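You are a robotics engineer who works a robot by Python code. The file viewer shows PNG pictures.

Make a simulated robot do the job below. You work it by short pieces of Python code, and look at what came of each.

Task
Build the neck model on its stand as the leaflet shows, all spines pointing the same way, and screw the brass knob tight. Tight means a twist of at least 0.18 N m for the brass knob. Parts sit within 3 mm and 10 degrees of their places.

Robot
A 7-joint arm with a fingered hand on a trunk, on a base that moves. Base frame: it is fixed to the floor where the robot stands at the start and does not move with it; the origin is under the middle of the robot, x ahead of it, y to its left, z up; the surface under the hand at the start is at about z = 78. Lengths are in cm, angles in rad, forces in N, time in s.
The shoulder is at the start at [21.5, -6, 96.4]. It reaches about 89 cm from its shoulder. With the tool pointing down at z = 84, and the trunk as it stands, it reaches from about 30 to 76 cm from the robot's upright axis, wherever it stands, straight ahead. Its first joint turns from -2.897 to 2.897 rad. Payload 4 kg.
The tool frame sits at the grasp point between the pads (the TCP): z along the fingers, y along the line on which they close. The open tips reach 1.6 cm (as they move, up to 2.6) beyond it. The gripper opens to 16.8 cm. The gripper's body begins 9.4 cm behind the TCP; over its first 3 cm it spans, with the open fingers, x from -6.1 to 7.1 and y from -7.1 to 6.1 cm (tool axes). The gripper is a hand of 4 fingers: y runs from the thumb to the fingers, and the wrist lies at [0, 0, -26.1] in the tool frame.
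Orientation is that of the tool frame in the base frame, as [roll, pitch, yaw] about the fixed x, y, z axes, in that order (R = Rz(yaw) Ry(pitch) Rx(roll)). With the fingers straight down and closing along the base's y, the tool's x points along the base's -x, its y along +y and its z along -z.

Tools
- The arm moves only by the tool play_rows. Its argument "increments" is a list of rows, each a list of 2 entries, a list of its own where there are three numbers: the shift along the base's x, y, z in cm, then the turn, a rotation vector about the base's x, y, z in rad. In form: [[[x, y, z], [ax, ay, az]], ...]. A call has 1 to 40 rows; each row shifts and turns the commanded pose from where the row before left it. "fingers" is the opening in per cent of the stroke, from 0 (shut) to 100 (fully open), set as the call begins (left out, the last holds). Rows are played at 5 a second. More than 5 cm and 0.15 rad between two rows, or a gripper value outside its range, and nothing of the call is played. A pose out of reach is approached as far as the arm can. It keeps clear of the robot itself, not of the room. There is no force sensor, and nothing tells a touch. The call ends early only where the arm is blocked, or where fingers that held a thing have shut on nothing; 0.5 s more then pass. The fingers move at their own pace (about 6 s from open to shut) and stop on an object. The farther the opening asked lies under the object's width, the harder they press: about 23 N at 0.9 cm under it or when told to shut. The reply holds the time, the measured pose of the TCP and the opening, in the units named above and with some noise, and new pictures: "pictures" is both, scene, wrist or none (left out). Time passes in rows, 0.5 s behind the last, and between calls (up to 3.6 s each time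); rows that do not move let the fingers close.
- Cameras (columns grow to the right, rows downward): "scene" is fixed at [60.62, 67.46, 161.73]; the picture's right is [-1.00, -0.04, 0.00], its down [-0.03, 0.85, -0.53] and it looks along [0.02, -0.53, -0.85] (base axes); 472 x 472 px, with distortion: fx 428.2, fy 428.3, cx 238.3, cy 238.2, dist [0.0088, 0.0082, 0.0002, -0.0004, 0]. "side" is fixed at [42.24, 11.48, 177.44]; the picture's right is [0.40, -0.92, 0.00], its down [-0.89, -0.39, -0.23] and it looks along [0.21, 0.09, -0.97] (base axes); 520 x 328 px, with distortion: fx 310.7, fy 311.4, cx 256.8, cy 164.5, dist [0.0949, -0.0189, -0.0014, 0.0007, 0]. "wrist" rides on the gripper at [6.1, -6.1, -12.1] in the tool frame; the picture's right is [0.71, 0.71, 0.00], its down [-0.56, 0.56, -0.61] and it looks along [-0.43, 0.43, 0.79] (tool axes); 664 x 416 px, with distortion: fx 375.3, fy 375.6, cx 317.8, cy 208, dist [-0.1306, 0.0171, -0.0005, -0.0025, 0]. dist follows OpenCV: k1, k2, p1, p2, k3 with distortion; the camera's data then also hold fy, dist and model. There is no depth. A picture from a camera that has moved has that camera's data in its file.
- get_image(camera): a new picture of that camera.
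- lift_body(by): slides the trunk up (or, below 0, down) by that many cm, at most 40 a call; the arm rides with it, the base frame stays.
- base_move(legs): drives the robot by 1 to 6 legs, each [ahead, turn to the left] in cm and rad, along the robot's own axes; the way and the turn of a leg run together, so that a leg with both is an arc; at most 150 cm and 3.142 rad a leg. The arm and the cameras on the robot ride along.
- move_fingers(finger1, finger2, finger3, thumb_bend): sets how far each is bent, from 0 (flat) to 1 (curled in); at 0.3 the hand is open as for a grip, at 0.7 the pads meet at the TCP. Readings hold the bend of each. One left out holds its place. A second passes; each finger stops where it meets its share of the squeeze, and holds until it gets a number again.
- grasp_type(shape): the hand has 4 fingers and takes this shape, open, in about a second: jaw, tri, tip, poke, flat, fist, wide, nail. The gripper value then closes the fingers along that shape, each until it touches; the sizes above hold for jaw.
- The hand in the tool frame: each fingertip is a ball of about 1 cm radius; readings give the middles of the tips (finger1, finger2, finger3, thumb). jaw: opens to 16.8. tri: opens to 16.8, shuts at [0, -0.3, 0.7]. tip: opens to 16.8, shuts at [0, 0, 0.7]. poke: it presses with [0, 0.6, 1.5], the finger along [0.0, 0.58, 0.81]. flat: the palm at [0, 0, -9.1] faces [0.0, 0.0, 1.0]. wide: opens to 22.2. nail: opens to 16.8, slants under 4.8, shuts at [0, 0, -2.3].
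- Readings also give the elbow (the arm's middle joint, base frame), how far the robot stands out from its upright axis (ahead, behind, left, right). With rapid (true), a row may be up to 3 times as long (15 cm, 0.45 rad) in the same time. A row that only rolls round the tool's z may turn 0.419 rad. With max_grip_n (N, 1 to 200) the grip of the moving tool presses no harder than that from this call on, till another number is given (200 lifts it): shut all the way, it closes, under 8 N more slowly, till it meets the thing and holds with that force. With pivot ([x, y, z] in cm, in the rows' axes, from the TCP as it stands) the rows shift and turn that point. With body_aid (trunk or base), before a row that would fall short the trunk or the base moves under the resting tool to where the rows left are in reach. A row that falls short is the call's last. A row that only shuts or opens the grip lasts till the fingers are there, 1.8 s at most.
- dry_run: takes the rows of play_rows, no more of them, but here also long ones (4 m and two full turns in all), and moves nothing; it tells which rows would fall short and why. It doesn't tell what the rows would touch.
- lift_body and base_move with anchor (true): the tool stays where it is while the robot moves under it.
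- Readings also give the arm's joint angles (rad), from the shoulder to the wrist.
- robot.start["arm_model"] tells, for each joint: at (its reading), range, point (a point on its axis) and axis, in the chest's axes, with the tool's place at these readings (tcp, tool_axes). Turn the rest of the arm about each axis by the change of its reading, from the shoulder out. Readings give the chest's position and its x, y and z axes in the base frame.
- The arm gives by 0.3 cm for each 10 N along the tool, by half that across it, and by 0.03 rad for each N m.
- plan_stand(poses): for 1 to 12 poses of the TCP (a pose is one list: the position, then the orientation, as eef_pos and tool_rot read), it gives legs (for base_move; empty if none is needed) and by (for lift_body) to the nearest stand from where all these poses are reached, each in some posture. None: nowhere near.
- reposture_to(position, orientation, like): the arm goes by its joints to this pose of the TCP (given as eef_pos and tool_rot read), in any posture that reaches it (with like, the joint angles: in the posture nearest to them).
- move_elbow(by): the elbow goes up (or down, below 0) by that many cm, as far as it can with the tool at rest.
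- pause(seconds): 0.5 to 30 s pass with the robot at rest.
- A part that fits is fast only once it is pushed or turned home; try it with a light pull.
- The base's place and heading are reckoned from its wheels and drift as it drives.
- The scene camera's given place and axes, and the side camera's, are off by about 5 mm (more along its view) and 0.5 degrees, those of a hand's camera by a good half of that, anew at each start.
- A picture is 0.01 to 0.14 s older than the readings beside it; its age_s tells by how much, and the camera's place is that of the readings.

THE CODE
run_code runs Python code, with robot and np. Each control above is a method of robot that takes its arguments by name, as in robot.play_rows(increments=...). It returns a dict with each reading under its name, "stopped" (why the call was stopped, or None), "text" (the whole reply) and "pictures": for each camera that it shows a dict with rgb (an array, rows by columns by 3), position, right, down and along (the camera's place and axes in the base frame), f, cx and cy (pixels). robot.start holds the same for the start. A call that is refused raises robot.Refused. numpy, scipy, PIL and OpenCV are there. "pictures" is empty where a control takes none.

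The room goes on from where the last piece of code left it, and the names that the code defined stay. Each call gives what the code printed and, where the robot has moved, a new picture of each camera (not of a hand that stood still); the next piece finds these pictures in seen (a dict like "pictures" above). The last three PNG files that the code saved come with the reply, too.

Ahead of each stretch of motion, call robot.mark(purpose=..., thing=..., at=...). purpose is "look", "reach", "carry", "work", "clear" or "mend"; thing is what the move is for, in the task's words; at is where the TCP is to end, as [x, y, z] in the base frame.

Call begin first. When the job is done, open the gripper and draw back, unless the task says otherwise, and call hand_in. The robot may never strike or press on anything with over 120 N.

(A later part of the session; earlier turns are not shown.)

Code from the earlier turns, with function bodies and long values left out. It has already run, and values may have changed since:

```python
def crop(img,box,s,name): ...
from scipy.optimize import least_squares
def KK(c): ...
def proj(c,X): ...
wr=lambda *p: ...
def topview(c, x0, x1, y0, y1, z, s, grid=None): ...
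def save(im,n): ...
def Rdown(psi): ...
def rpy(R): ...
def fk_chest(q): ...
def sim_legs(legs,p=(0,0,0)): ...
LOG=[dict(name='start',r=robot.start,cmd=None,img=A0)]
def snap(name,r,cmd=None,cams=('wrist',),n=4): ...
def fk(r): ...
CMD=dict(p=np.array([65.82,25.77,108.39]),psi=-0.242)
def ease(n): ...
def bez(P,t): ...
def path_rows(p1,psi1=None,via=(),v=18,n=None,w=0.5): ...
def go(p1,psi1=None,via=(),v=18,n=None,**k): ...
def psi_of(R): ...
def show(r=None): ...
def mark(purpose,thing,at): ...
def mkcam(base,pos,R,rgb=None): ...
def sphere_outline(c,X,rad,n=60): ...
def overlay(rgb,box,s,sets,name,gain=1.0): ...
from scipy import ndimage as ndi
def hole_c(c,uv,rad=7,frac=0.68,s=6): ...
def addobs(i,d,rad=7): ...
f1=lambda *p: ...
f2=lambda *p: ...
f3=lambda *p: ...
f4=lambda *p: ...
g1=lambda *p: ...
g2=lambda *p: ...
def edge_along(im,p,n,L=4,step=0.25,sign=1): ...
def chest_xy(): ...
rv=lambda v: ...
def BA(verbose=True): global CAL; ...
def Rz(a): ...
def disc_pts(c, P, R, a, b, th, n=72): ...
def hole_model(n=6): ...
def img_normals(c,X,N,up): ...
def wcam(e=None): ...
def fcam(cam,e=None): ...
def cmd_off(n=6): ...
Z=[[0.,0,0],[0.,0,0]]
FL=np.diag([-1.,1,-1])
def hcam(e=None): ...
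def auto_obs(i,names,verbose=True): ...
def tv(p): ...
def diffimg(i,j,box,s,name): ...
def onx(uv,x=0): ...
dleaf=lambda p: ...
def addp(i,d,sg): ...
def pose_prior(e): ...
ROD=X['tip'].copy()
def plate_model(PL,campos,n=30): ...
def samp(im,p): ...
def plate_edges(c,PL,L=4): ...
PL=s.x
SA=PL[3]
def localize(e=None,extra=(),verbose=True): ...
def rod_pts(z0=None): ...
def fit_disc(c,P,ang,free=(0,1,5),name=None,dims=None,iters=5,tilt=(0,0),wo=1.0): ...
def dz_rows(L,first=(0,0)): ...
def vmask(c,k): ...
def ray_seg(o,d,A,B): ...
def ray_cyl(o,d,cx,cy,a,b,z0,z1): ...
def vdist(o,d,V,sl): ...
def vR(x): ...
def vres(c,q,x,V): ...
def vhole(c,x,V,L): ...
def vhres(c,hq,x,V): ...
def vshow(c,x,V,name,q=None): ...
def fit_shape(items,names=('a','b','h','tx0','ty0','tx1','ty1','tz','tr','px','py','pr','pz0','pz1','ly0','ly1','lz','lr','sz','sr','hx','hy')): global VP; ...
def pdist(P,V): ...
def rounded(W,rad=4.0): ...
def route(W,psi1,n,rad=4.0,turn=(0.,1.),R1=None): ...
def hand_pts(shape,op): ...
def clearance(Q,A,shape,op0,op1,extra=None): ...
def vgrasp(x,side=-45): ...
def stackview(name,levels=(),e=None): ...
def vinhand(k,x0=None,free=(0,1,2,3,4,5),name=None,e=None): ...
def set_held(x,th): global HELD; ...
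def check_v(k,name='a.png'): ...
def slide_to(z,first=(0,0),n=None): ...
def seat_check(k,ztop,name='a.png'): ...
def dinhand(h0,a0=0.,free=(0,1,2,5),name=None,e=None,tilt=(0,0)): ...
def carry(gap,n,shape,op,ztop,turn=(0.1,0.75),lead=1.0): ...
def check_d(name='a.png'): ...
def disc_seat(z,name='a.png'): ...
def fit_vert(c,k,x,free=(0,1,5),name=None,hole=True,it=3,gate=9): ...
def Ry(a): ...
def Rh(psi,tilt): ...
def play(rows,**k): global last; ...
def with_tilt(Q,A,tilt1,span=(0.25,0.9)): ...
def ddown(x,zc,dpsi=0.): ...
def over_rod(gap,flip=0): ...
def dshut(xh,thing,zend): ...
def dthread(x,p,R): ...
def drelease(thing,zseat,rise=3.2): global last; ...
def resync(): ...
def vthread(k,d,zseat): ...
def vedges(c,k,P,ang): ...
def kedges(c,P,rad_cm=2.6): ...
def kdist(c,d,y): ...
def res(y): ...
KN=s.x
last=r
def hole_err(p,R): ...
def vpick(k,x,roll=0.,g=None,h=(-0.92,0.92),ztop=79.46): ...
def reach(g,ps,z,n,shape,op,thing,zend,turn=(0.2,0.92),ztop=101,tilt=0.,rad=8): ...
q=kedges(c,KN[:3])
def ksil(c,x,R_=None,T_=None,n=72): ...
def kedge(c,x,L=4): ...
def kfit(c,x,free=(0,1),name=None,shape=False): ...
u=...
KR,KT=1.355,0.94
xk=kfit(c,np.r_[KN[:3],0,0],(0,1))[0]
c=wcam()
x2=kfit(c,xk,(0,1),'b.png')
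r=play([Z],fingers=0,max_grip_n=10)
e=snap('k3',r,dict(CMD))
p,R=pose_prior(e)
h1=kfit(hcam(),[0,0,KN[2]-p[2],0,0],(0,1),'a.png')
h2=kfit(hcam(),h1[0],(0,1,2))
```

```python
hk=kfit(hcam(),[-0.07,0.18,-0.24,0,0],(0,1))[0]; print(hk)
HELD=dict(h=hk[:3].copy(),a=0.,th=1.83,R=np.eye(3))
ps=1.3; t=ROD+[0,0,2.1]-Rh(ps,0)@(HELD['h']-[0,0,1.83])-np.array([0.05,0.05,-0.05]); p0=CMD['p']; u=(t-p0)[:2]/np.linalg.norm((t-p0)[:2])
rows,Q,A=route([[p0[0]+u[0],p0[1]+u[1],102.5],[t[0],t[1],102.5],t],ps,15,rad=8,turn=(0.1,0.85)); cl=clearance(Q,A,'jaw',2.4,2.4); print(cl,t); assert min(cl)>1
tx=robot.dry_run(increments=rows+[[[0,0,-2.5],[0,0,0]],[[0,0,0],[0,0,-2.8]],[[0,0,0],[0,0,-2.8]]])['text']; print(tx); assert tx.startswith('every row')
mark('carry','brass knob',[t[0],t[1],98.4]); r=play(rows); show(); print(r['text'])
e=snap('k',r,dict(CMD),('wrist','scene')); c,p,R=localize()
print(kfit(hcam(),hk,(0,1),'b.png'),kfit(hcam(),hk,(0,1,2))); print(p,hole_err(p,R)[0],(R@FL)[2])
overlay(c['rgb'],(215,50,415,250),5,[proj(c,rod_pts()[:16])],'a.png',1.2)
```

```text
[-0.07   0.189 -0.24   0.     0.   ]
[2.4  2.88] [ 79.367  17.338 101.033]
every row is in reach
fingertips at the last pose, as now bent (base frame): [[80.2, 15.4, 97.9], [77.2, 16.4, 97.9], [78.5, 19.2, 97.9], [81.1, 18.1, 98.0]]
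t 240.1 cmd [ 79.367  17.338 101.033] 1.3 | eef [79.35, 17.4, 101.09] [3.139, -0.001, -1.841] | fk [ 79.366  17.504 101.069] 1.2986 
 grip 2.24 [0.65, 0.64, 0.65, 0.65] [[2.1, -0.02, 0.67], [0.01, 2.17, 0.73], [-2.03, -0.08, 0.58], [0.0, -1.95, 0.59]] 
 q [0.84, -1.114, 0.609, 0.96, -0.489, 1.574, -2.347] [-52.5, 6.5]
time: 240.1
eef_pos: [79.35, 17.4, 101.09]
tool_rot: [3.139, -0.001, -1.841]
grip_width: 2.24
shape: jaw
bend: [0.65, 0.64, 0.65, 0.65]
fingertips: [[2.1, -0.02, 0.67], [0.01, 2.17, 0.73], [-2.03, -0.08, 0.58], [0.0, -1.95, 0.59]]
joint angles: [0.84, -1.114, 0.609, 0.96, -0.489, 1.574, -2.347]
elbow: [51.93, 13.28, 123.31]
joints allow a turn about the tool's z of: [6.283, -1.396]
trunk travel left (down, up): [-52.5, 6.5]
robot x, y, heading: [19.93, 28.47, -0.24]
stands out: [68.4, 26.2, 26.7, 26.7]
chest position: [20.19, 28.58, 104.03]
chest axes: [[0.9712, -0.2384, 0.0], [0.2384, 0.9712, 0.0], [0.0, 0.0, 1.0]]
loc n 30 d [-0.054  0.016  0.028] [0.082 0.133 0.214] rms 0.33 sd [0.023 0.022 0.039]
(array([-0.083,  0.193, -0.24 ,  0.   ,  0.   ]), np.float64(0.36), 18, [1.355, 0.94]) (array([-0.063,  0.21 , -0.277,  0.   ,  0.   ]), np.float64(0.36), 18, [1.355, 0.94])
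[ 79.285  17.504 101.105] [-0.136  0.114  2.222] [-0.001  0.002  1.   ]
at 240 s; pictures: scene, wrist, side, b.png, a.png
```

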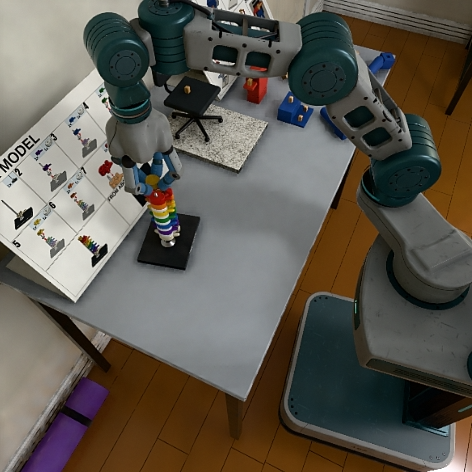

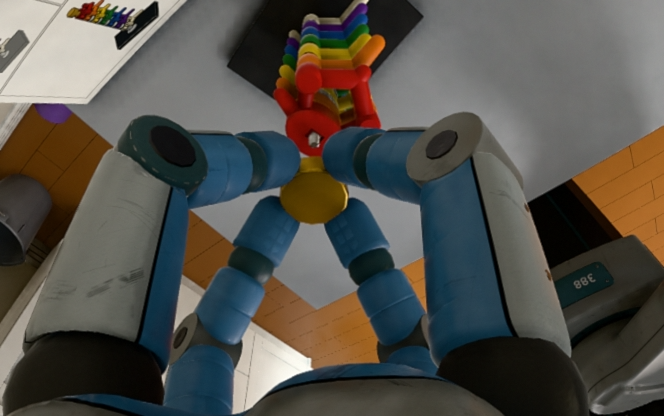

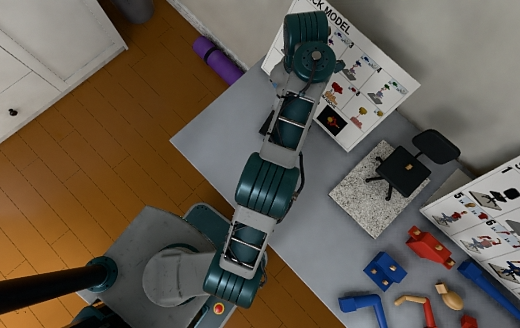

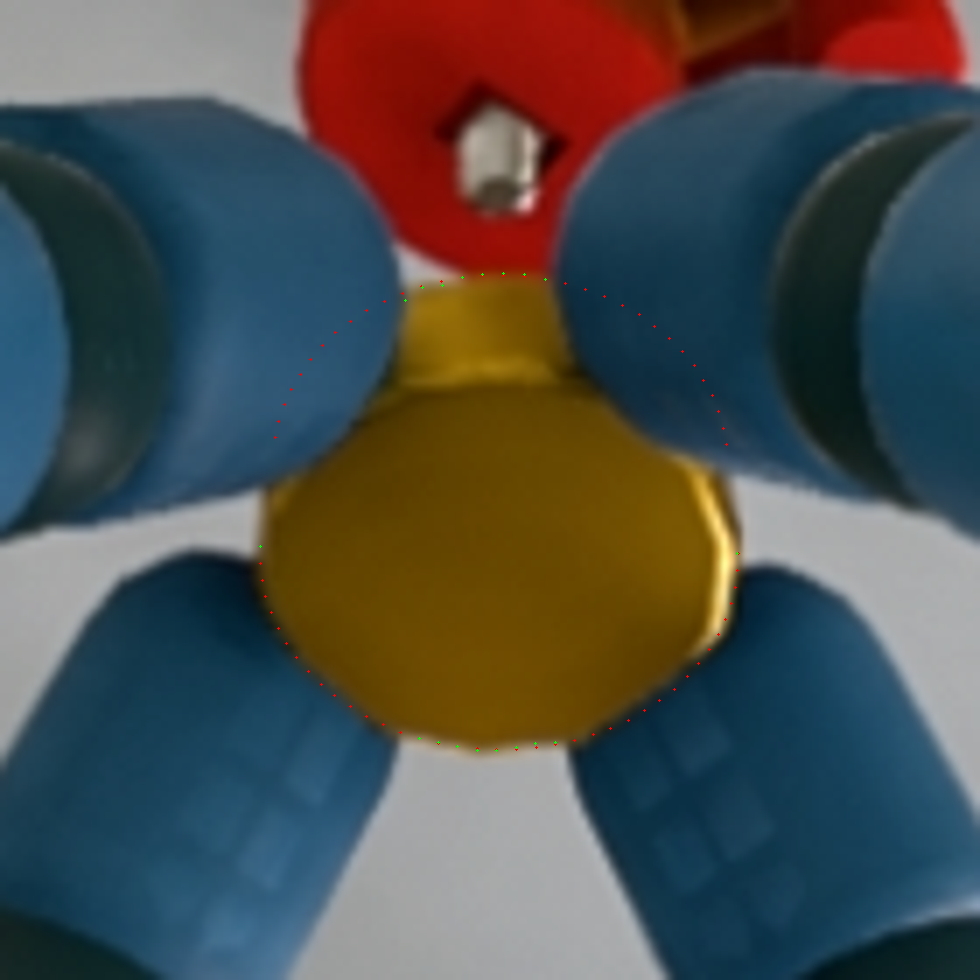

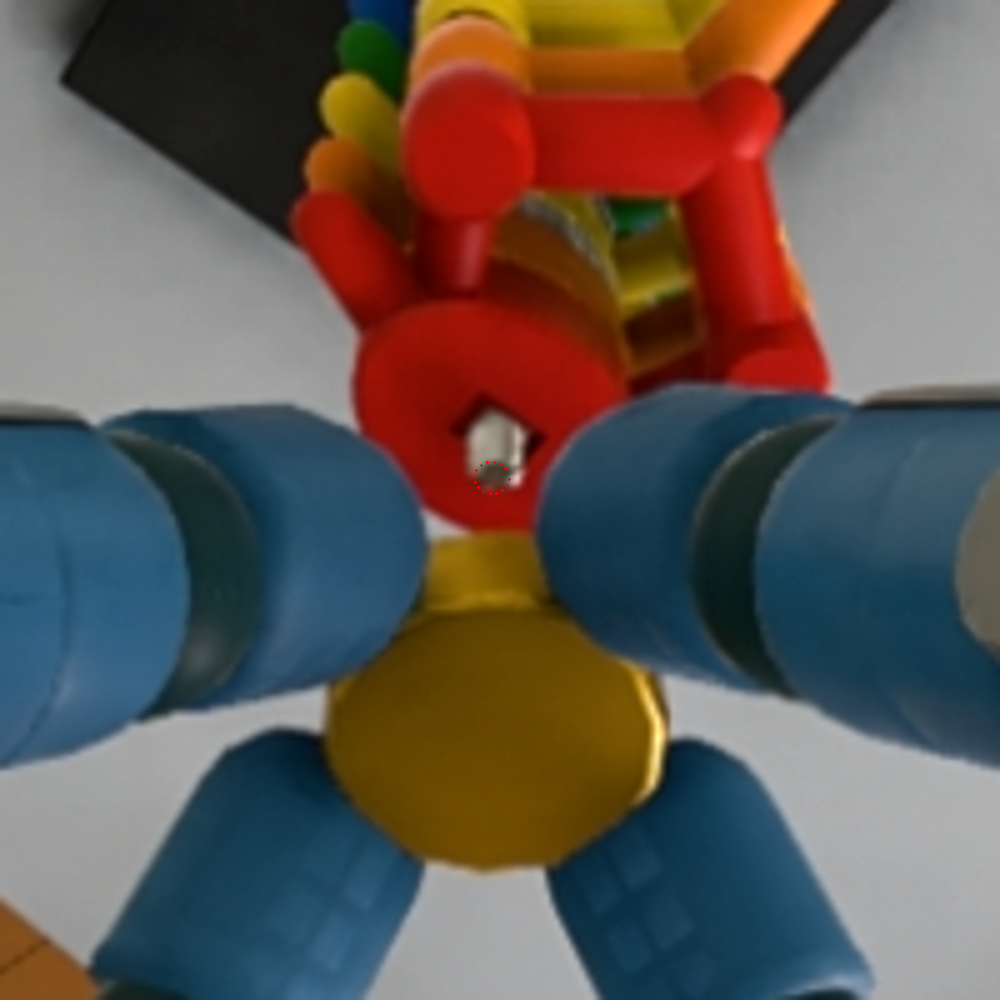

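```python
def kcheck(name='a.png',free=(0,1)):
    e=snap('k',last,dict(CMD),('wrist','scene')); c,p,R=localize()
    a=kfit(hcam(),np.r_[HELD['h'],0,0],(0,1),'b.png'); b=kfit(hcam(),a[0],(0,1,2)); print('in hand',a[0][:3],a[1:3],b[0][:3])
    d=hole_err(p,R)[0]; print('tcp',p,'psi',psi_of(R),'err',d,'off',p-CMD['p'],(R@FL)[2])
    try:
        xr,er,n=fit_vert(c,'red',np.r_[ROD[:2],95.84,0,0,SA,3.76],(0,1,5),None,hole=False); print('red',xr[:2]-ROD[:2],np.degrees(xr[5]-SA).round(2),er.round(2),n)
    except Exception as ex: print('red fit',ex)
    overlay(c['rgb'],(195,20,435,260),4,[proj(c,rod_pts()[:16]),proj(c,plate_model(PL,c['position'])[0])],name,1.2); return d,p,R
xr,er,n=fit_vert(c,'red',np.r_[ROD[:2],95.84,0,0,SA,3.76],(0,1,5),None,hole=False); print('red',xr[:2]-ROD[:2],np.degrees(xr[5]-SA).round(2),er.round(2),n)
d=hole_err(p,R)[0]
L=np.array([0.3,0.6,0.7,0.4]); r=play(dz_rows(L*(d[2]-0.2)/L.sum(),(-d[0]*0.85,-d[1]*0.8))); show()
d,p,R=kcheck()
```

```text
red [-0.031 -0.036] 0.16 0.17 107
t 241.3 cmd [79.483 17.247 99.011] 1.3 | eef [79.55, 17.19, 99.09] [3.138, -0.001, -1.841] | fk [79.538 17.412 98.879] 1.3005 
 grip 2.24 [0.65, 0.64, 0.65, 0.65] [[2.1, -0.02, 0.67], [0.01, 2.17, 0.73], [-2.03, -0.08, 0.58], [0.0, -1.95, 0.59]] 
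 q [0.951, -1.232, 0.721, 0.85, -0.531, 1.573, -2.3] [-52.5, 6.5]
loc n 29 d [-0.057 -0.05  -0.001] [-0.128  0.141  0.021] rms 0.19 sd [0.022 0.019 0.032]
in hand [-0.083  0.181 -0.24 ] (np.float64(0.39), 18) [-0.092  0.174 -0.224]
tcp [79.445 17.29  98.975] psi 1.300281208687251 err [ 0.022 -0.1    0.093] off [-0.038  0.044 -0.036] [-0.002  0.002  1.   ]
red [-0.038 -0.019] 0.41 0.12 61
at 241 s; pictures: scene, wrist, side, b.png, a.png
```

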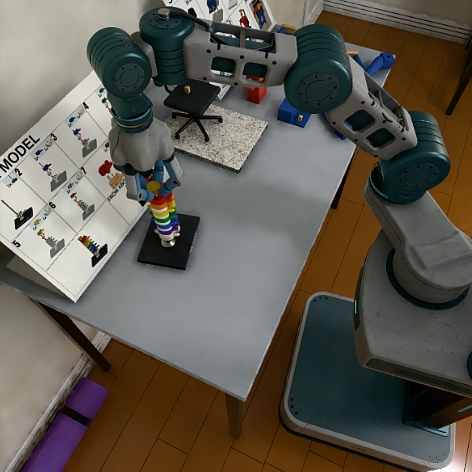

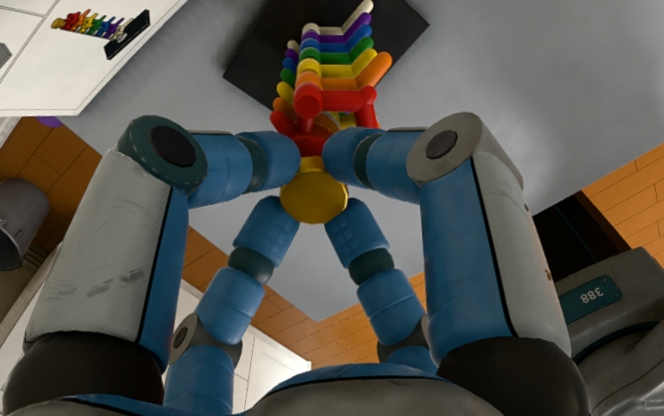

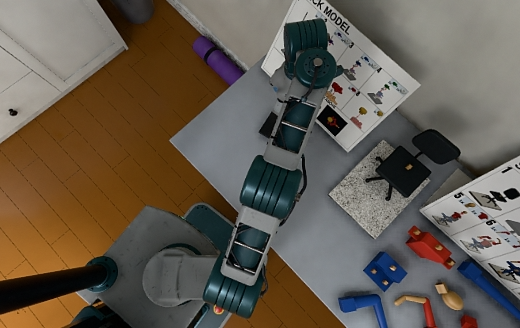

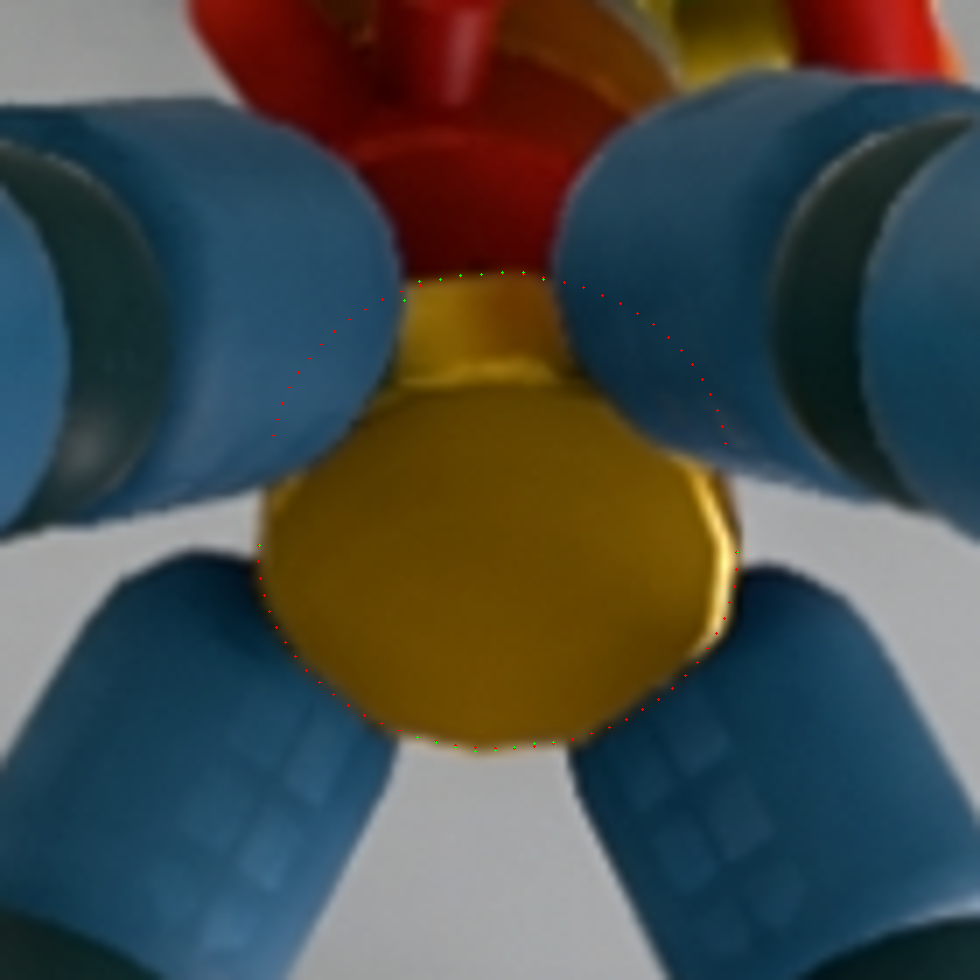

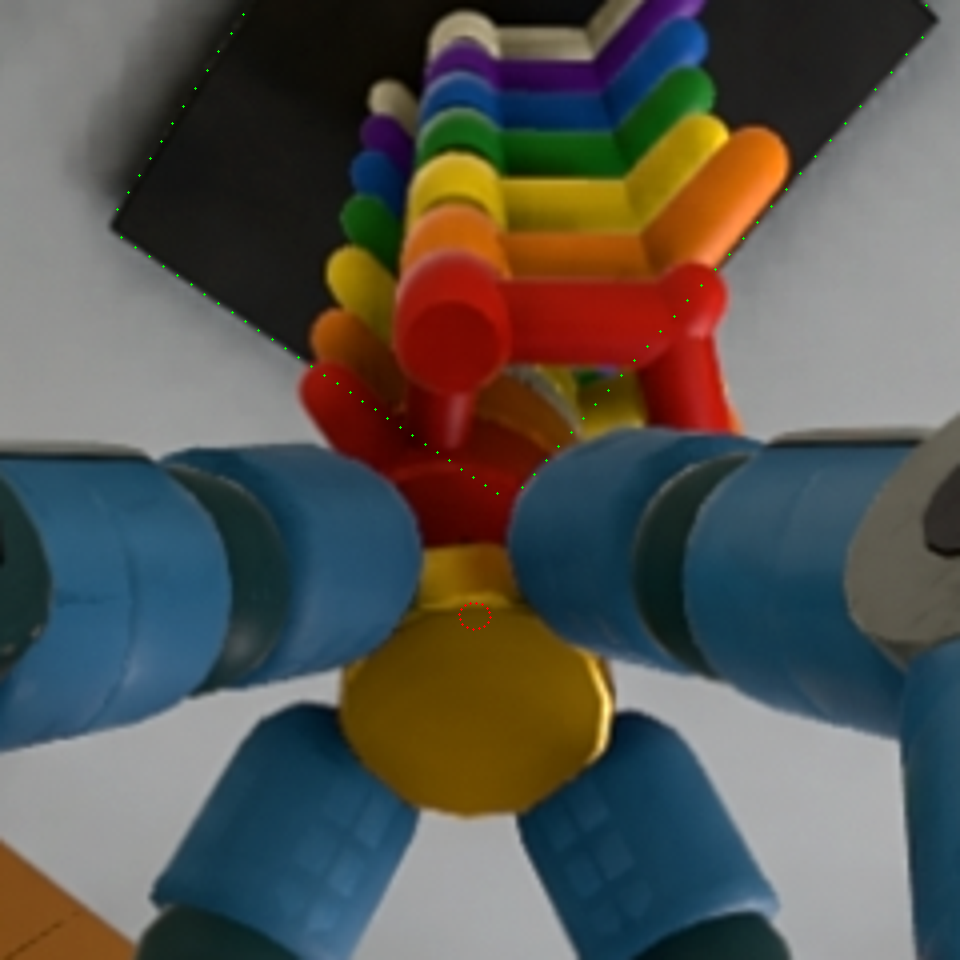

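```python
r=play(dz_rows([0.0,0.15,0.2,0.2],(-0.03,0.06))); show()
d,p,R=kcheck()
cs_=fcam('scene'); u=proj(cs_,ROD).astype(int); crop(cs_['rgb'],(u[0]-30,u[1]-30,u[0]+30,u[1]+30),14,'c.png')
```

```text
t 242.6 cmd [79.453 17.307 98.461] 1.3 | eef [79.41, 17.37, 98.48] [3.138, -0.001, -1.841] | fk [79.455 17.513 98.394] 1.3006 
 grip 2.24 [0.65, 0.64, 0.65, 0.65] [[2.1, -0.02, 0.67], [0.01, 2.17, 0.73], [-2.03, -0.08, 0.58], [0.0, -1.95, 0.59]] 
 q [0.979, -1.264, 0.745, 0.826, -0.541, 1.573, -2.286] [-52.5, 6.5]
loc n 28 d [-0.033 -0.043  0.011] [-0.105  0.09   0.014] rms 0.21 sd [0.022 0.019 0.032]
in hand [-0.083  0.177 -0.24 ] (np.float64(0.24), 17) [-0.097  0.164 -0.211]
tcp [79.381 17.373 98.44 ] psi 1.3002198960614937 err [-0.043 -0.017 -0.443] off [-0.072  0.066 -0.021] [-0.002  0.003  1.   ]
red [-0.033 -0.006] 0.43 0.13 55
at 243 s; pictures: scene, wrist, side, b.png, a.png, c.png
```

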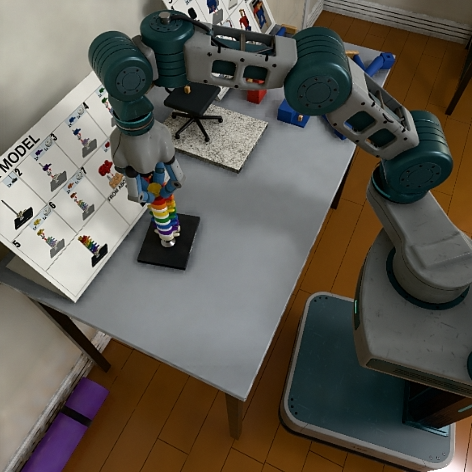

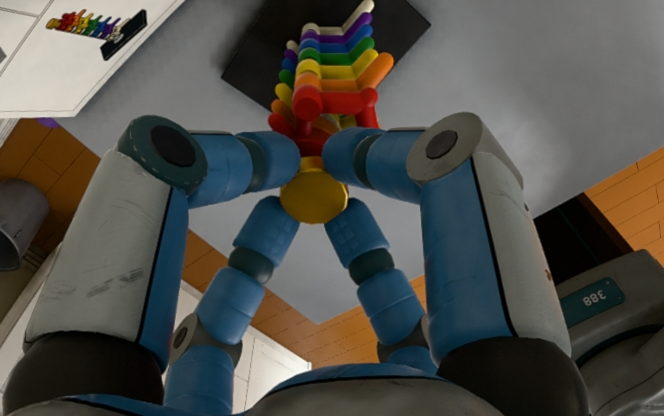

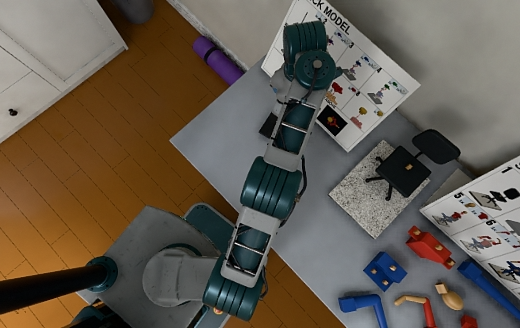

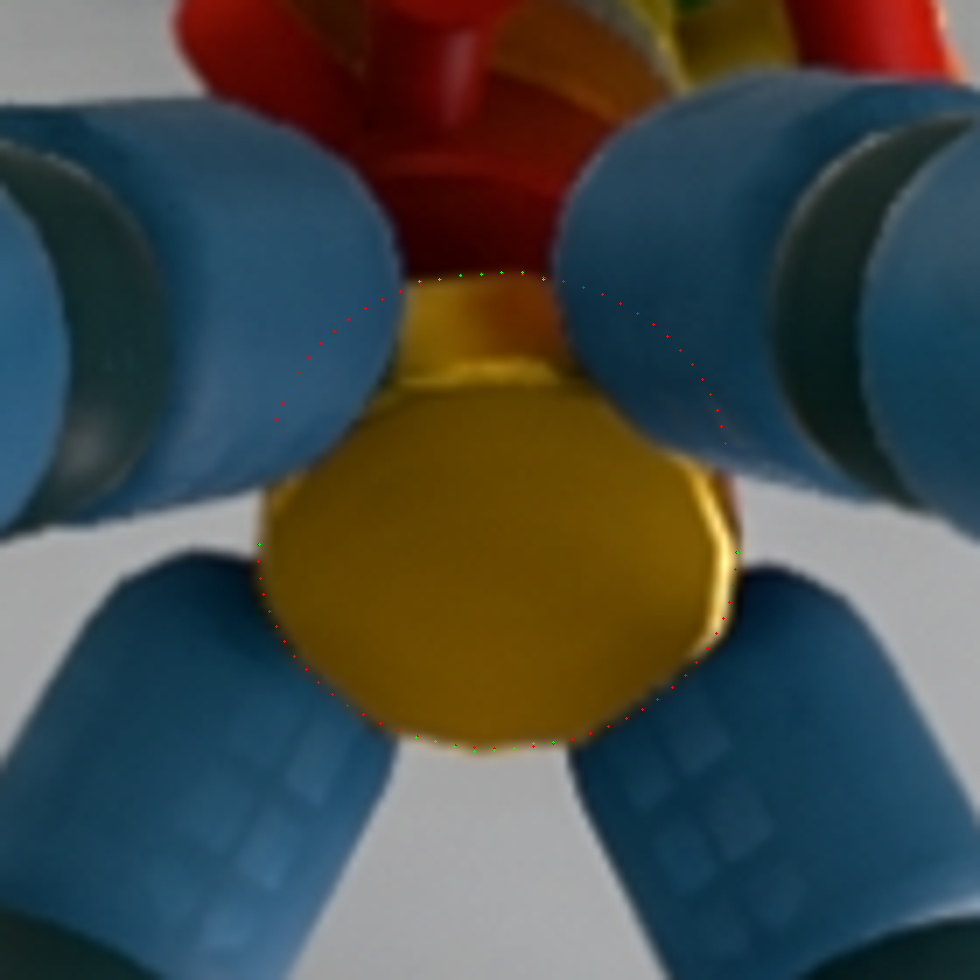

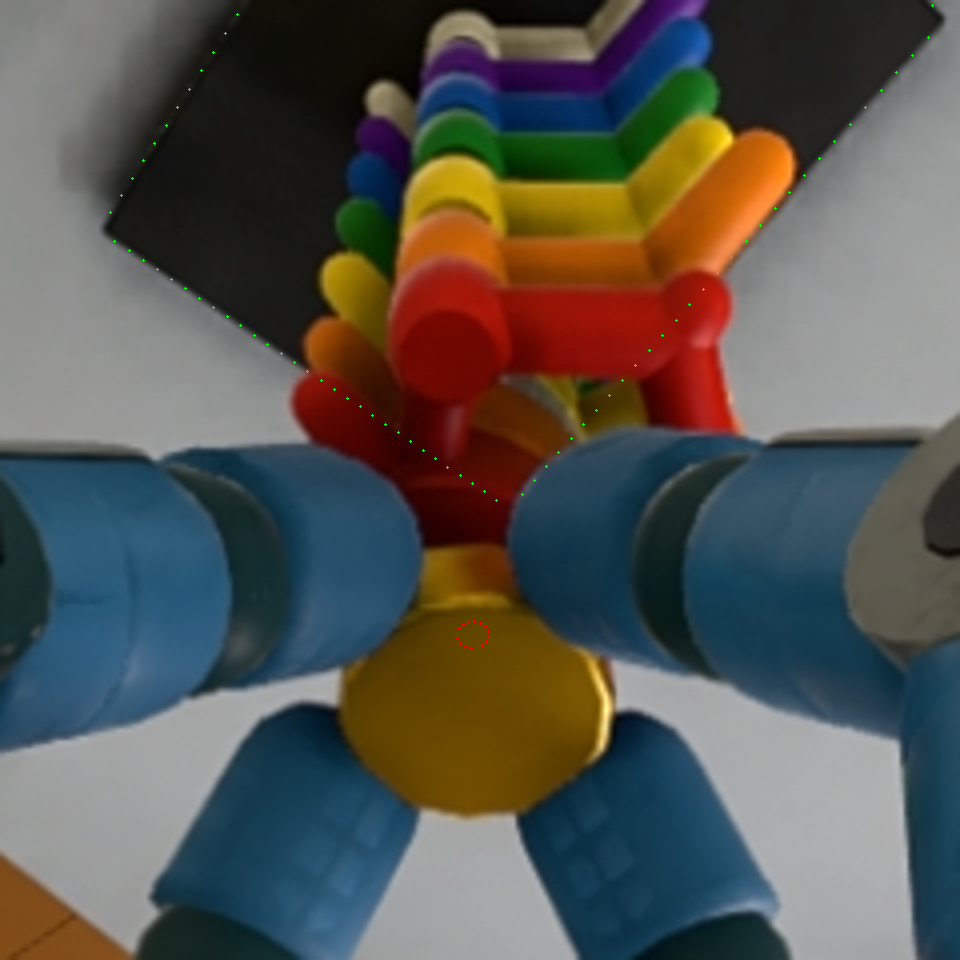

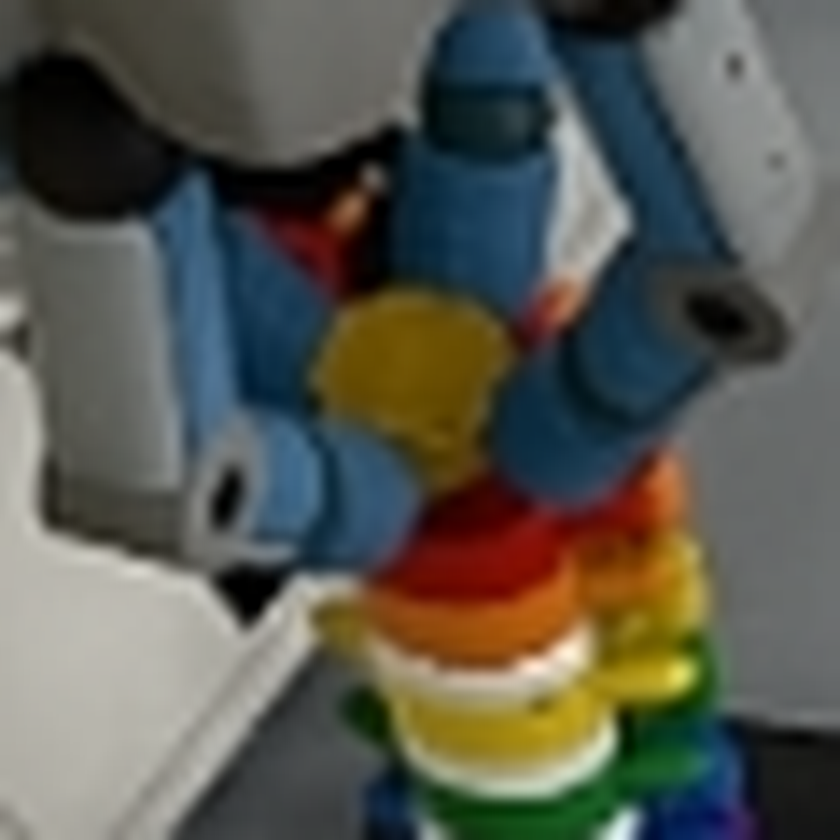

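```python
mark('work','brass knob',[CMD['p'][0],CMD['p'][1],98.0])
r=play(dz_rows([0.2,0.2],(0.01,0.0))); show()
d,p,R=kcheck()
```

```text
t 243.5 cmd [79.463 17.307 98.061] 1.3 | eef [79.45, 17.41, 98.25] [3.139, -0.001, -1.841] | fk [79.492 17.376 98.18 ] 1.2995 
 grip 2.23 [0.65, 0.64, 0.65, 0.65] [[2.1, -0.02, 0.67], [-0.07, 2.18, 0.55], [-2.03, -0.08, 0.58], [0.0, -1.95, 0.59]] 
 q [0.991, -1.274, 0.759, 0.81, -0.545, 1.574, -2.283] [-52.5, 6.5]
loc n 28 d [-0.07  -0.054  0.003] [-0.146  0.168 -0.08 ] rms 0.22 sd [0.022 0.019 0.032]
in hand [-0.048  0.175 -0.24 ] (np.float64(0.2), 17) [-0.072  0.154 -0.194]
tcp [79.387 17.358 98.243] psi 1.2999862715337176 err [-0.035 -0.034 -0.64 ] off [-0.076  0.051  0.182] [-0.002  0.002  1.   ]
red [-0.033 -0.026] 0.36 0.11 55
at 243 s; pictures: scene, wrist, side, b.png, a.png
```

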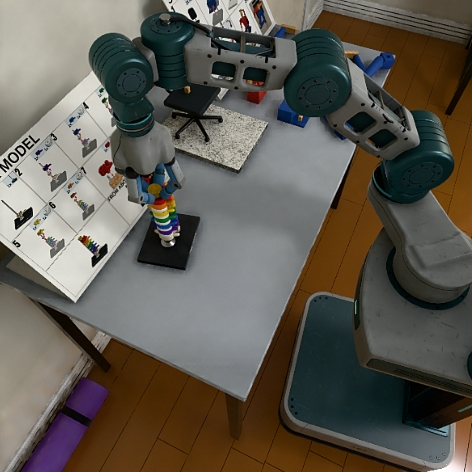

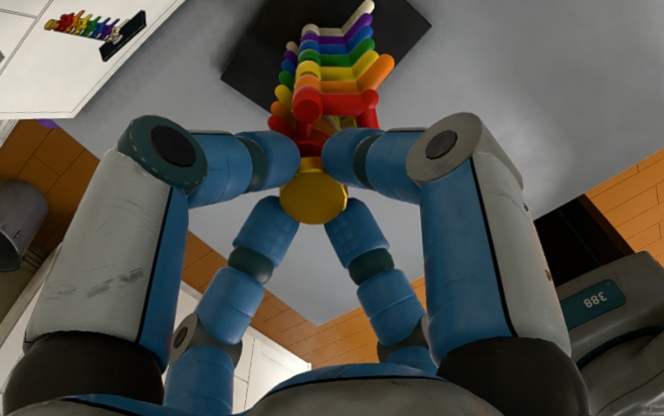

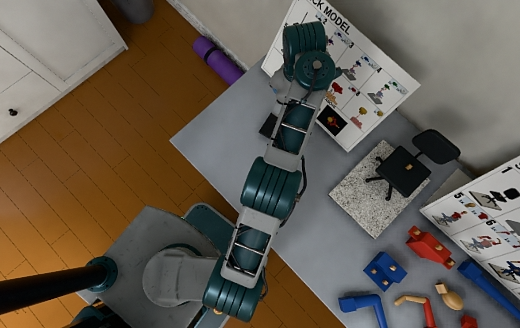

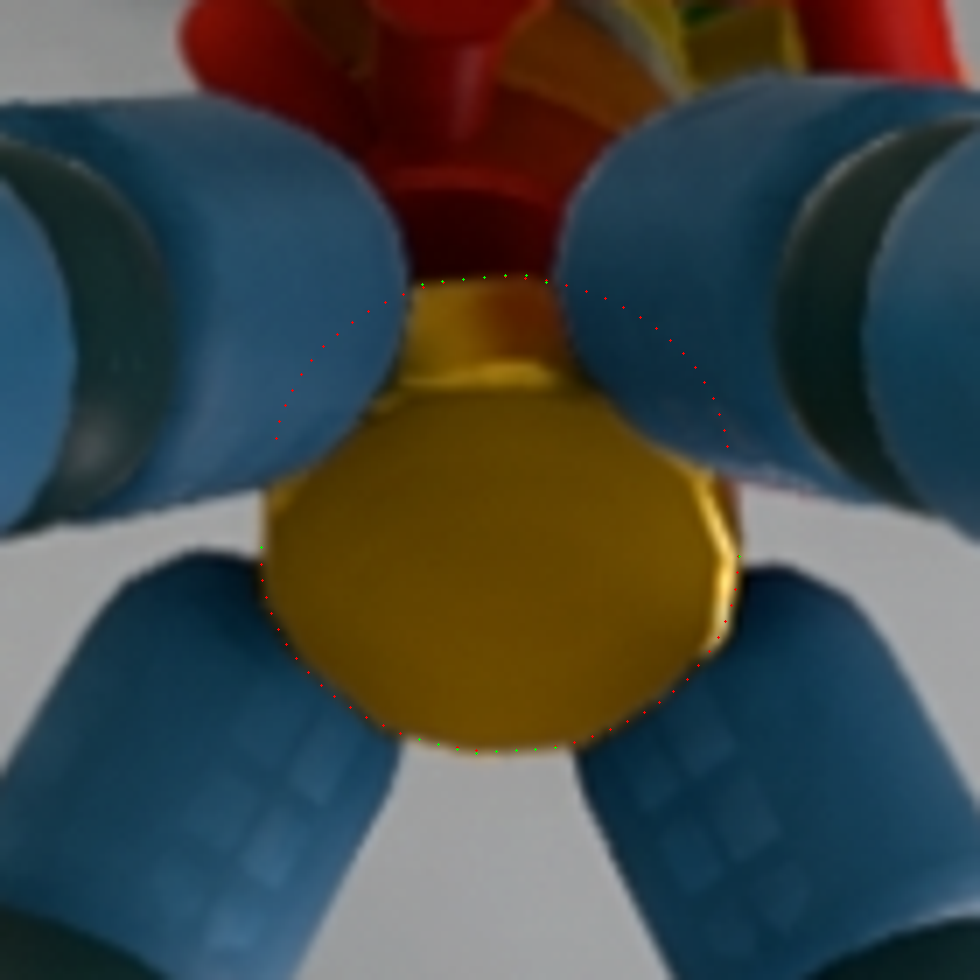

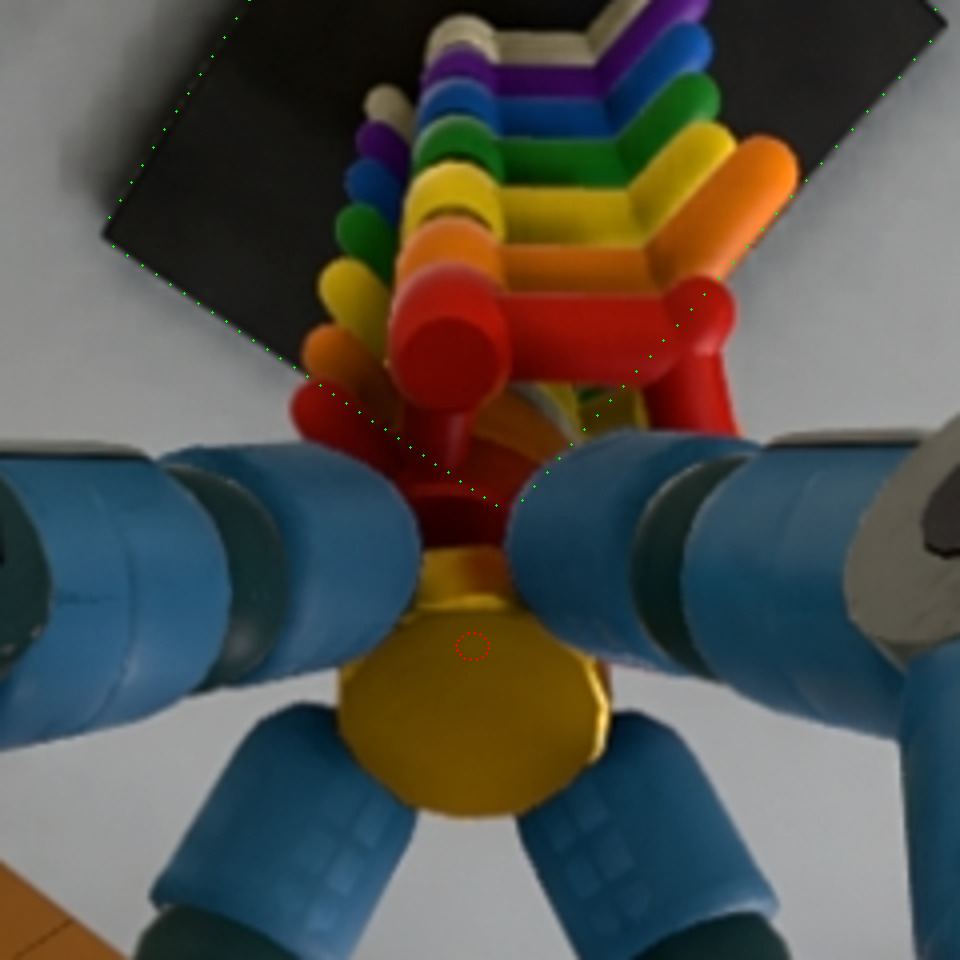

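```python
def turn_rows(da,dz=0.,dxy=(0,0),h=None,step=0.148,ease=True):
    h=HELD['h'] if h is None else h; h=np.r_[h[:2],0]
    n=int(np.ceil(abs(da)/step+(1 if ease else 0))); w=np.ones(n)
    if ease and n>2: w[0]=w[-1]=0.5
    s=np.r_[0,np.cumsum(w)]/w.sum(); A=CMD['psi']+da*s
    Q=np.array([-Rz(a)@h for a in A])+np.outer(s,[0,0,dz])+np.outer(np.clip(np.arange(n+1)/min(3,n),0,1),[dxy[0],dxy[1],0])
    return [[(Q[i+1]-Q[i]).tolist(),[0.,0.,float(A[i+1]-A[i])]] for i in range(n)]
HELD['h']=np.array([-0.068,0.16,-0.21])
rows=turn_rows(-2.9,-0.05,(0.02,0.0)); tx=robot.dry_run(increments=rows)['text']; assert tx.startswith('every row'),tx
r=play(rows); show(); d,p,R=kcheck()
```

```text
t 248.2 cmd [79.149 17.221 98.011] -1.6 | eef [79.11, 17.27, 98.37] [-3.139, -0.003, 1.546] | fk [79.116 17.352 98.151] -1.5978 
 grip 2.32 [0.65, 0.64, 0.65, 0.65] [[2.1, -0.02, 0.67], [-0.07, 2.18, 0.55], [-2.03, -0.08, 0.58], [0.0, -1.95, 0.59]] 
 q [0.901, -1.246, 0.597, 1.08, -0.044, 1.466, 0.175] [-52.5, 6.5]
loc n 36 d [-0.036 -0.063 -0.069] [-0.08   0.066 -0.169] rms 0.13 sd [0.033 0.017 0.031]
in hand [-0.048  0.161 -0.21 ] (np.float64(0.29), 18) [-0.101  0.113 -0.104]
tcp [79.081 17.293 98.185] psi -1.5970734994496802 err [ 0.022 -0.007 -0.668] off [-0.068  0.073  0.174] [-0.003 -0.002  1.   ]
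red [ 0.055 -0.069] 0.62 0.14 8
at 248 s; pictures: scene, wrist, side, b.png, a.png
```

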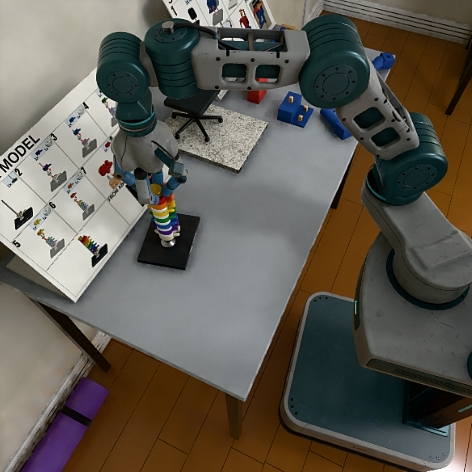

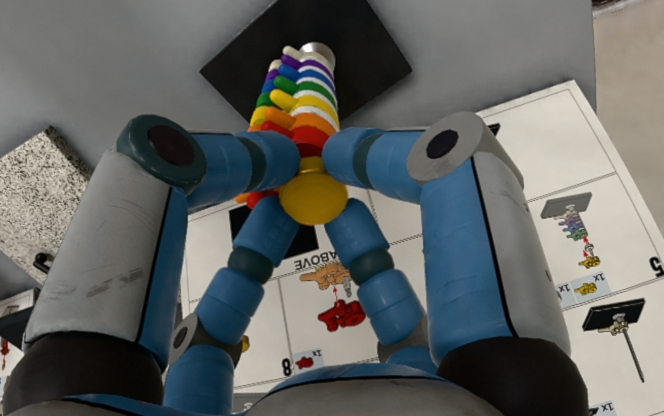

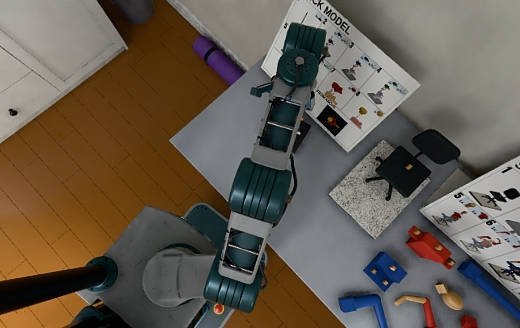

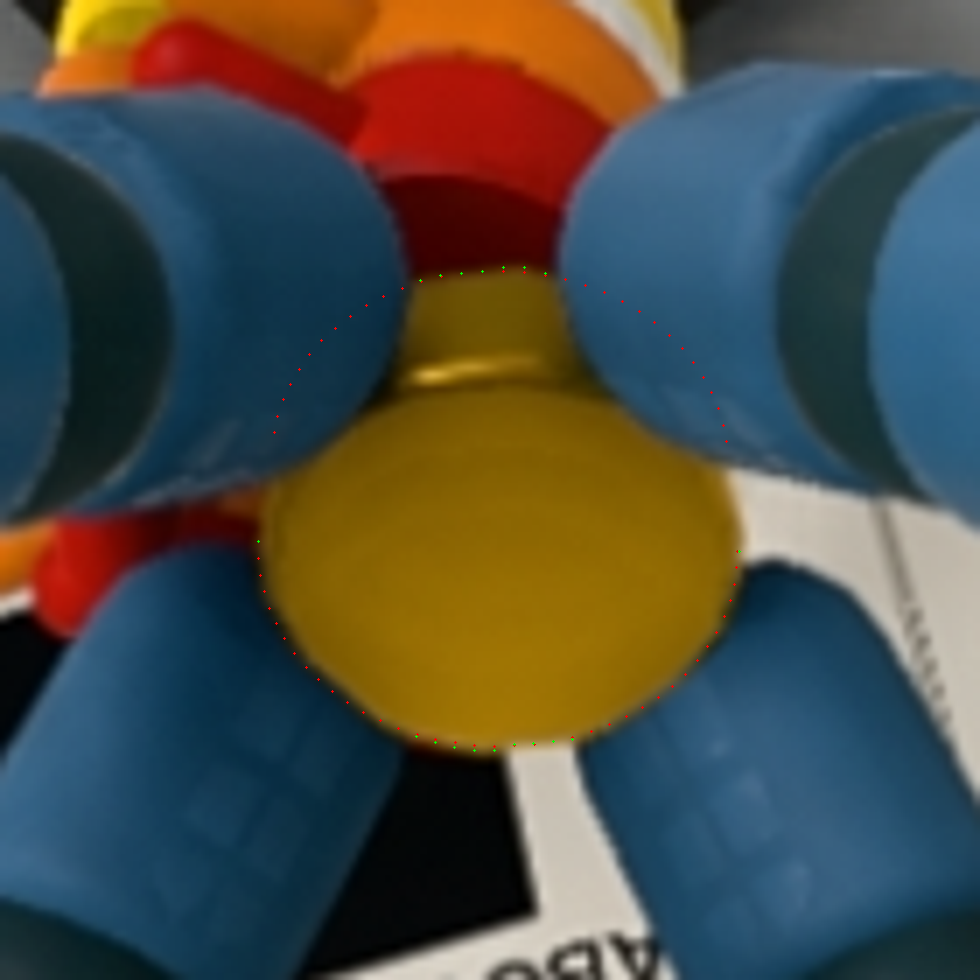

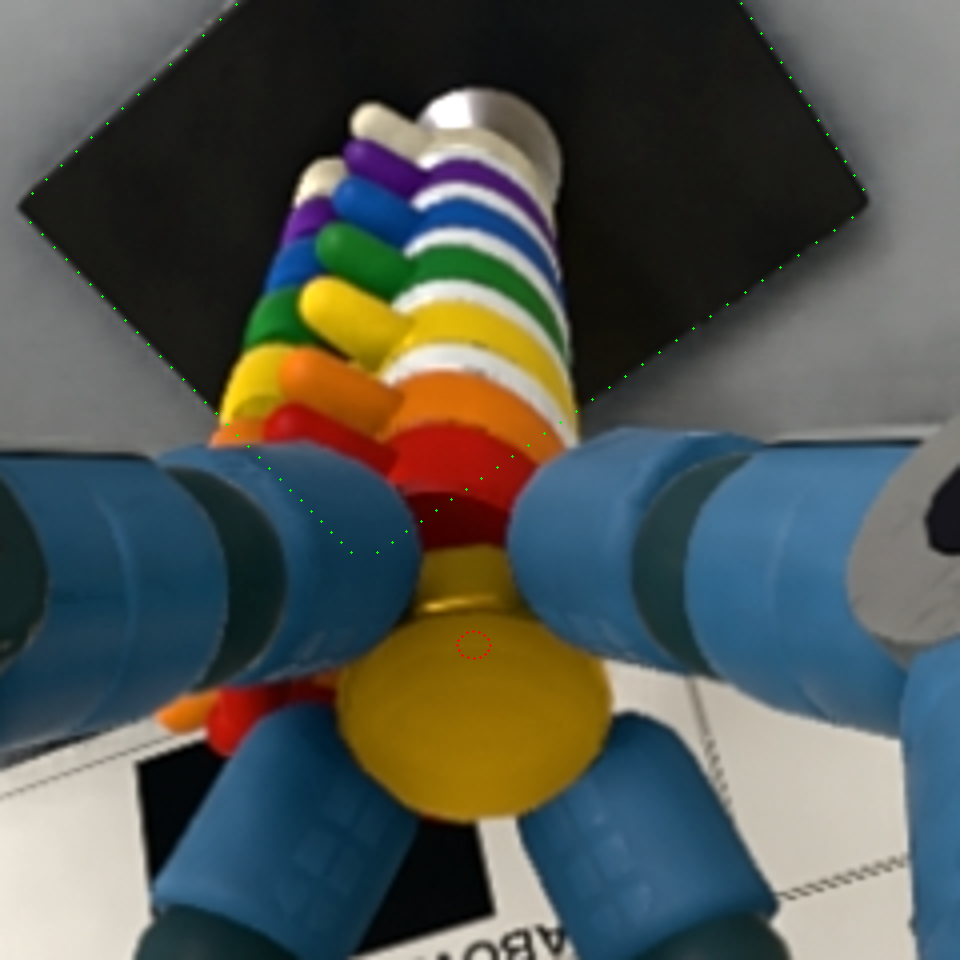

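```python
print(last["joints allow a turn about the tool's z of"])
rows=turn_rows(1.3-2*np.pi-CMD['psi'],-0.05); tx=robot.dry_run(increments=rows)['text']; print(tx); assert tx.startswith('every row'),tx
r=play(rows); show(); d,p,R=kcheck(); print(last["joints allow a turn about the tool's z of"])
```

```text
[2.793, -4.363]
every row is in reach
fingertips at the last pose, as now bent (base frame): [[78.9, 15.3, 97.4], [77.3, 17.9, 97.5], [80.0, 19.2, 97.5], [81.3, 16.8, 97.5]]
t 253.8 cmd [79.483 17.307 97.961] -4.9832 | eef [79.51, 17.25, 98.13] [-3.138, -0.002, -1.843] | fk [79.501 17.458 98.107] 1.3007 
 grip 2.28 [0.65, 0.64, 0.65, 0.65] [[1.97, -0.03, 0.61], [-0.07, 2.18, 0.55], [-2.03, -0.08, 0.58], [0.01, -1.91, 0.7]] 
 q [-0.614, 0.764, 0.351, 1.456, 0.005, 1.332, 3.016] [-52.5, 6.5]
loc n 28 d [-0.102 -0.037  0.013] [-0.095  0.185  0.055] rms 0.19 sd [0.022 0.018 0.032]
in hand [-0.037  0.177 -0.21 ] (np.float64(0.19), 17) [-0.059  0.16  -0.172]
tcp [79.373 17.35  98.137] psi 1.2990316514453595 err [-0.011 -0.047 -0.716] off [-0.11   0.044  0.177] [-0.001 -0.003  1.   ]
red [-0.052  0.022] -0.34 0.23 71
[0.0, -6.283]
at 254 s; pictures: scene, wrist, side, b.png, a.png
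```

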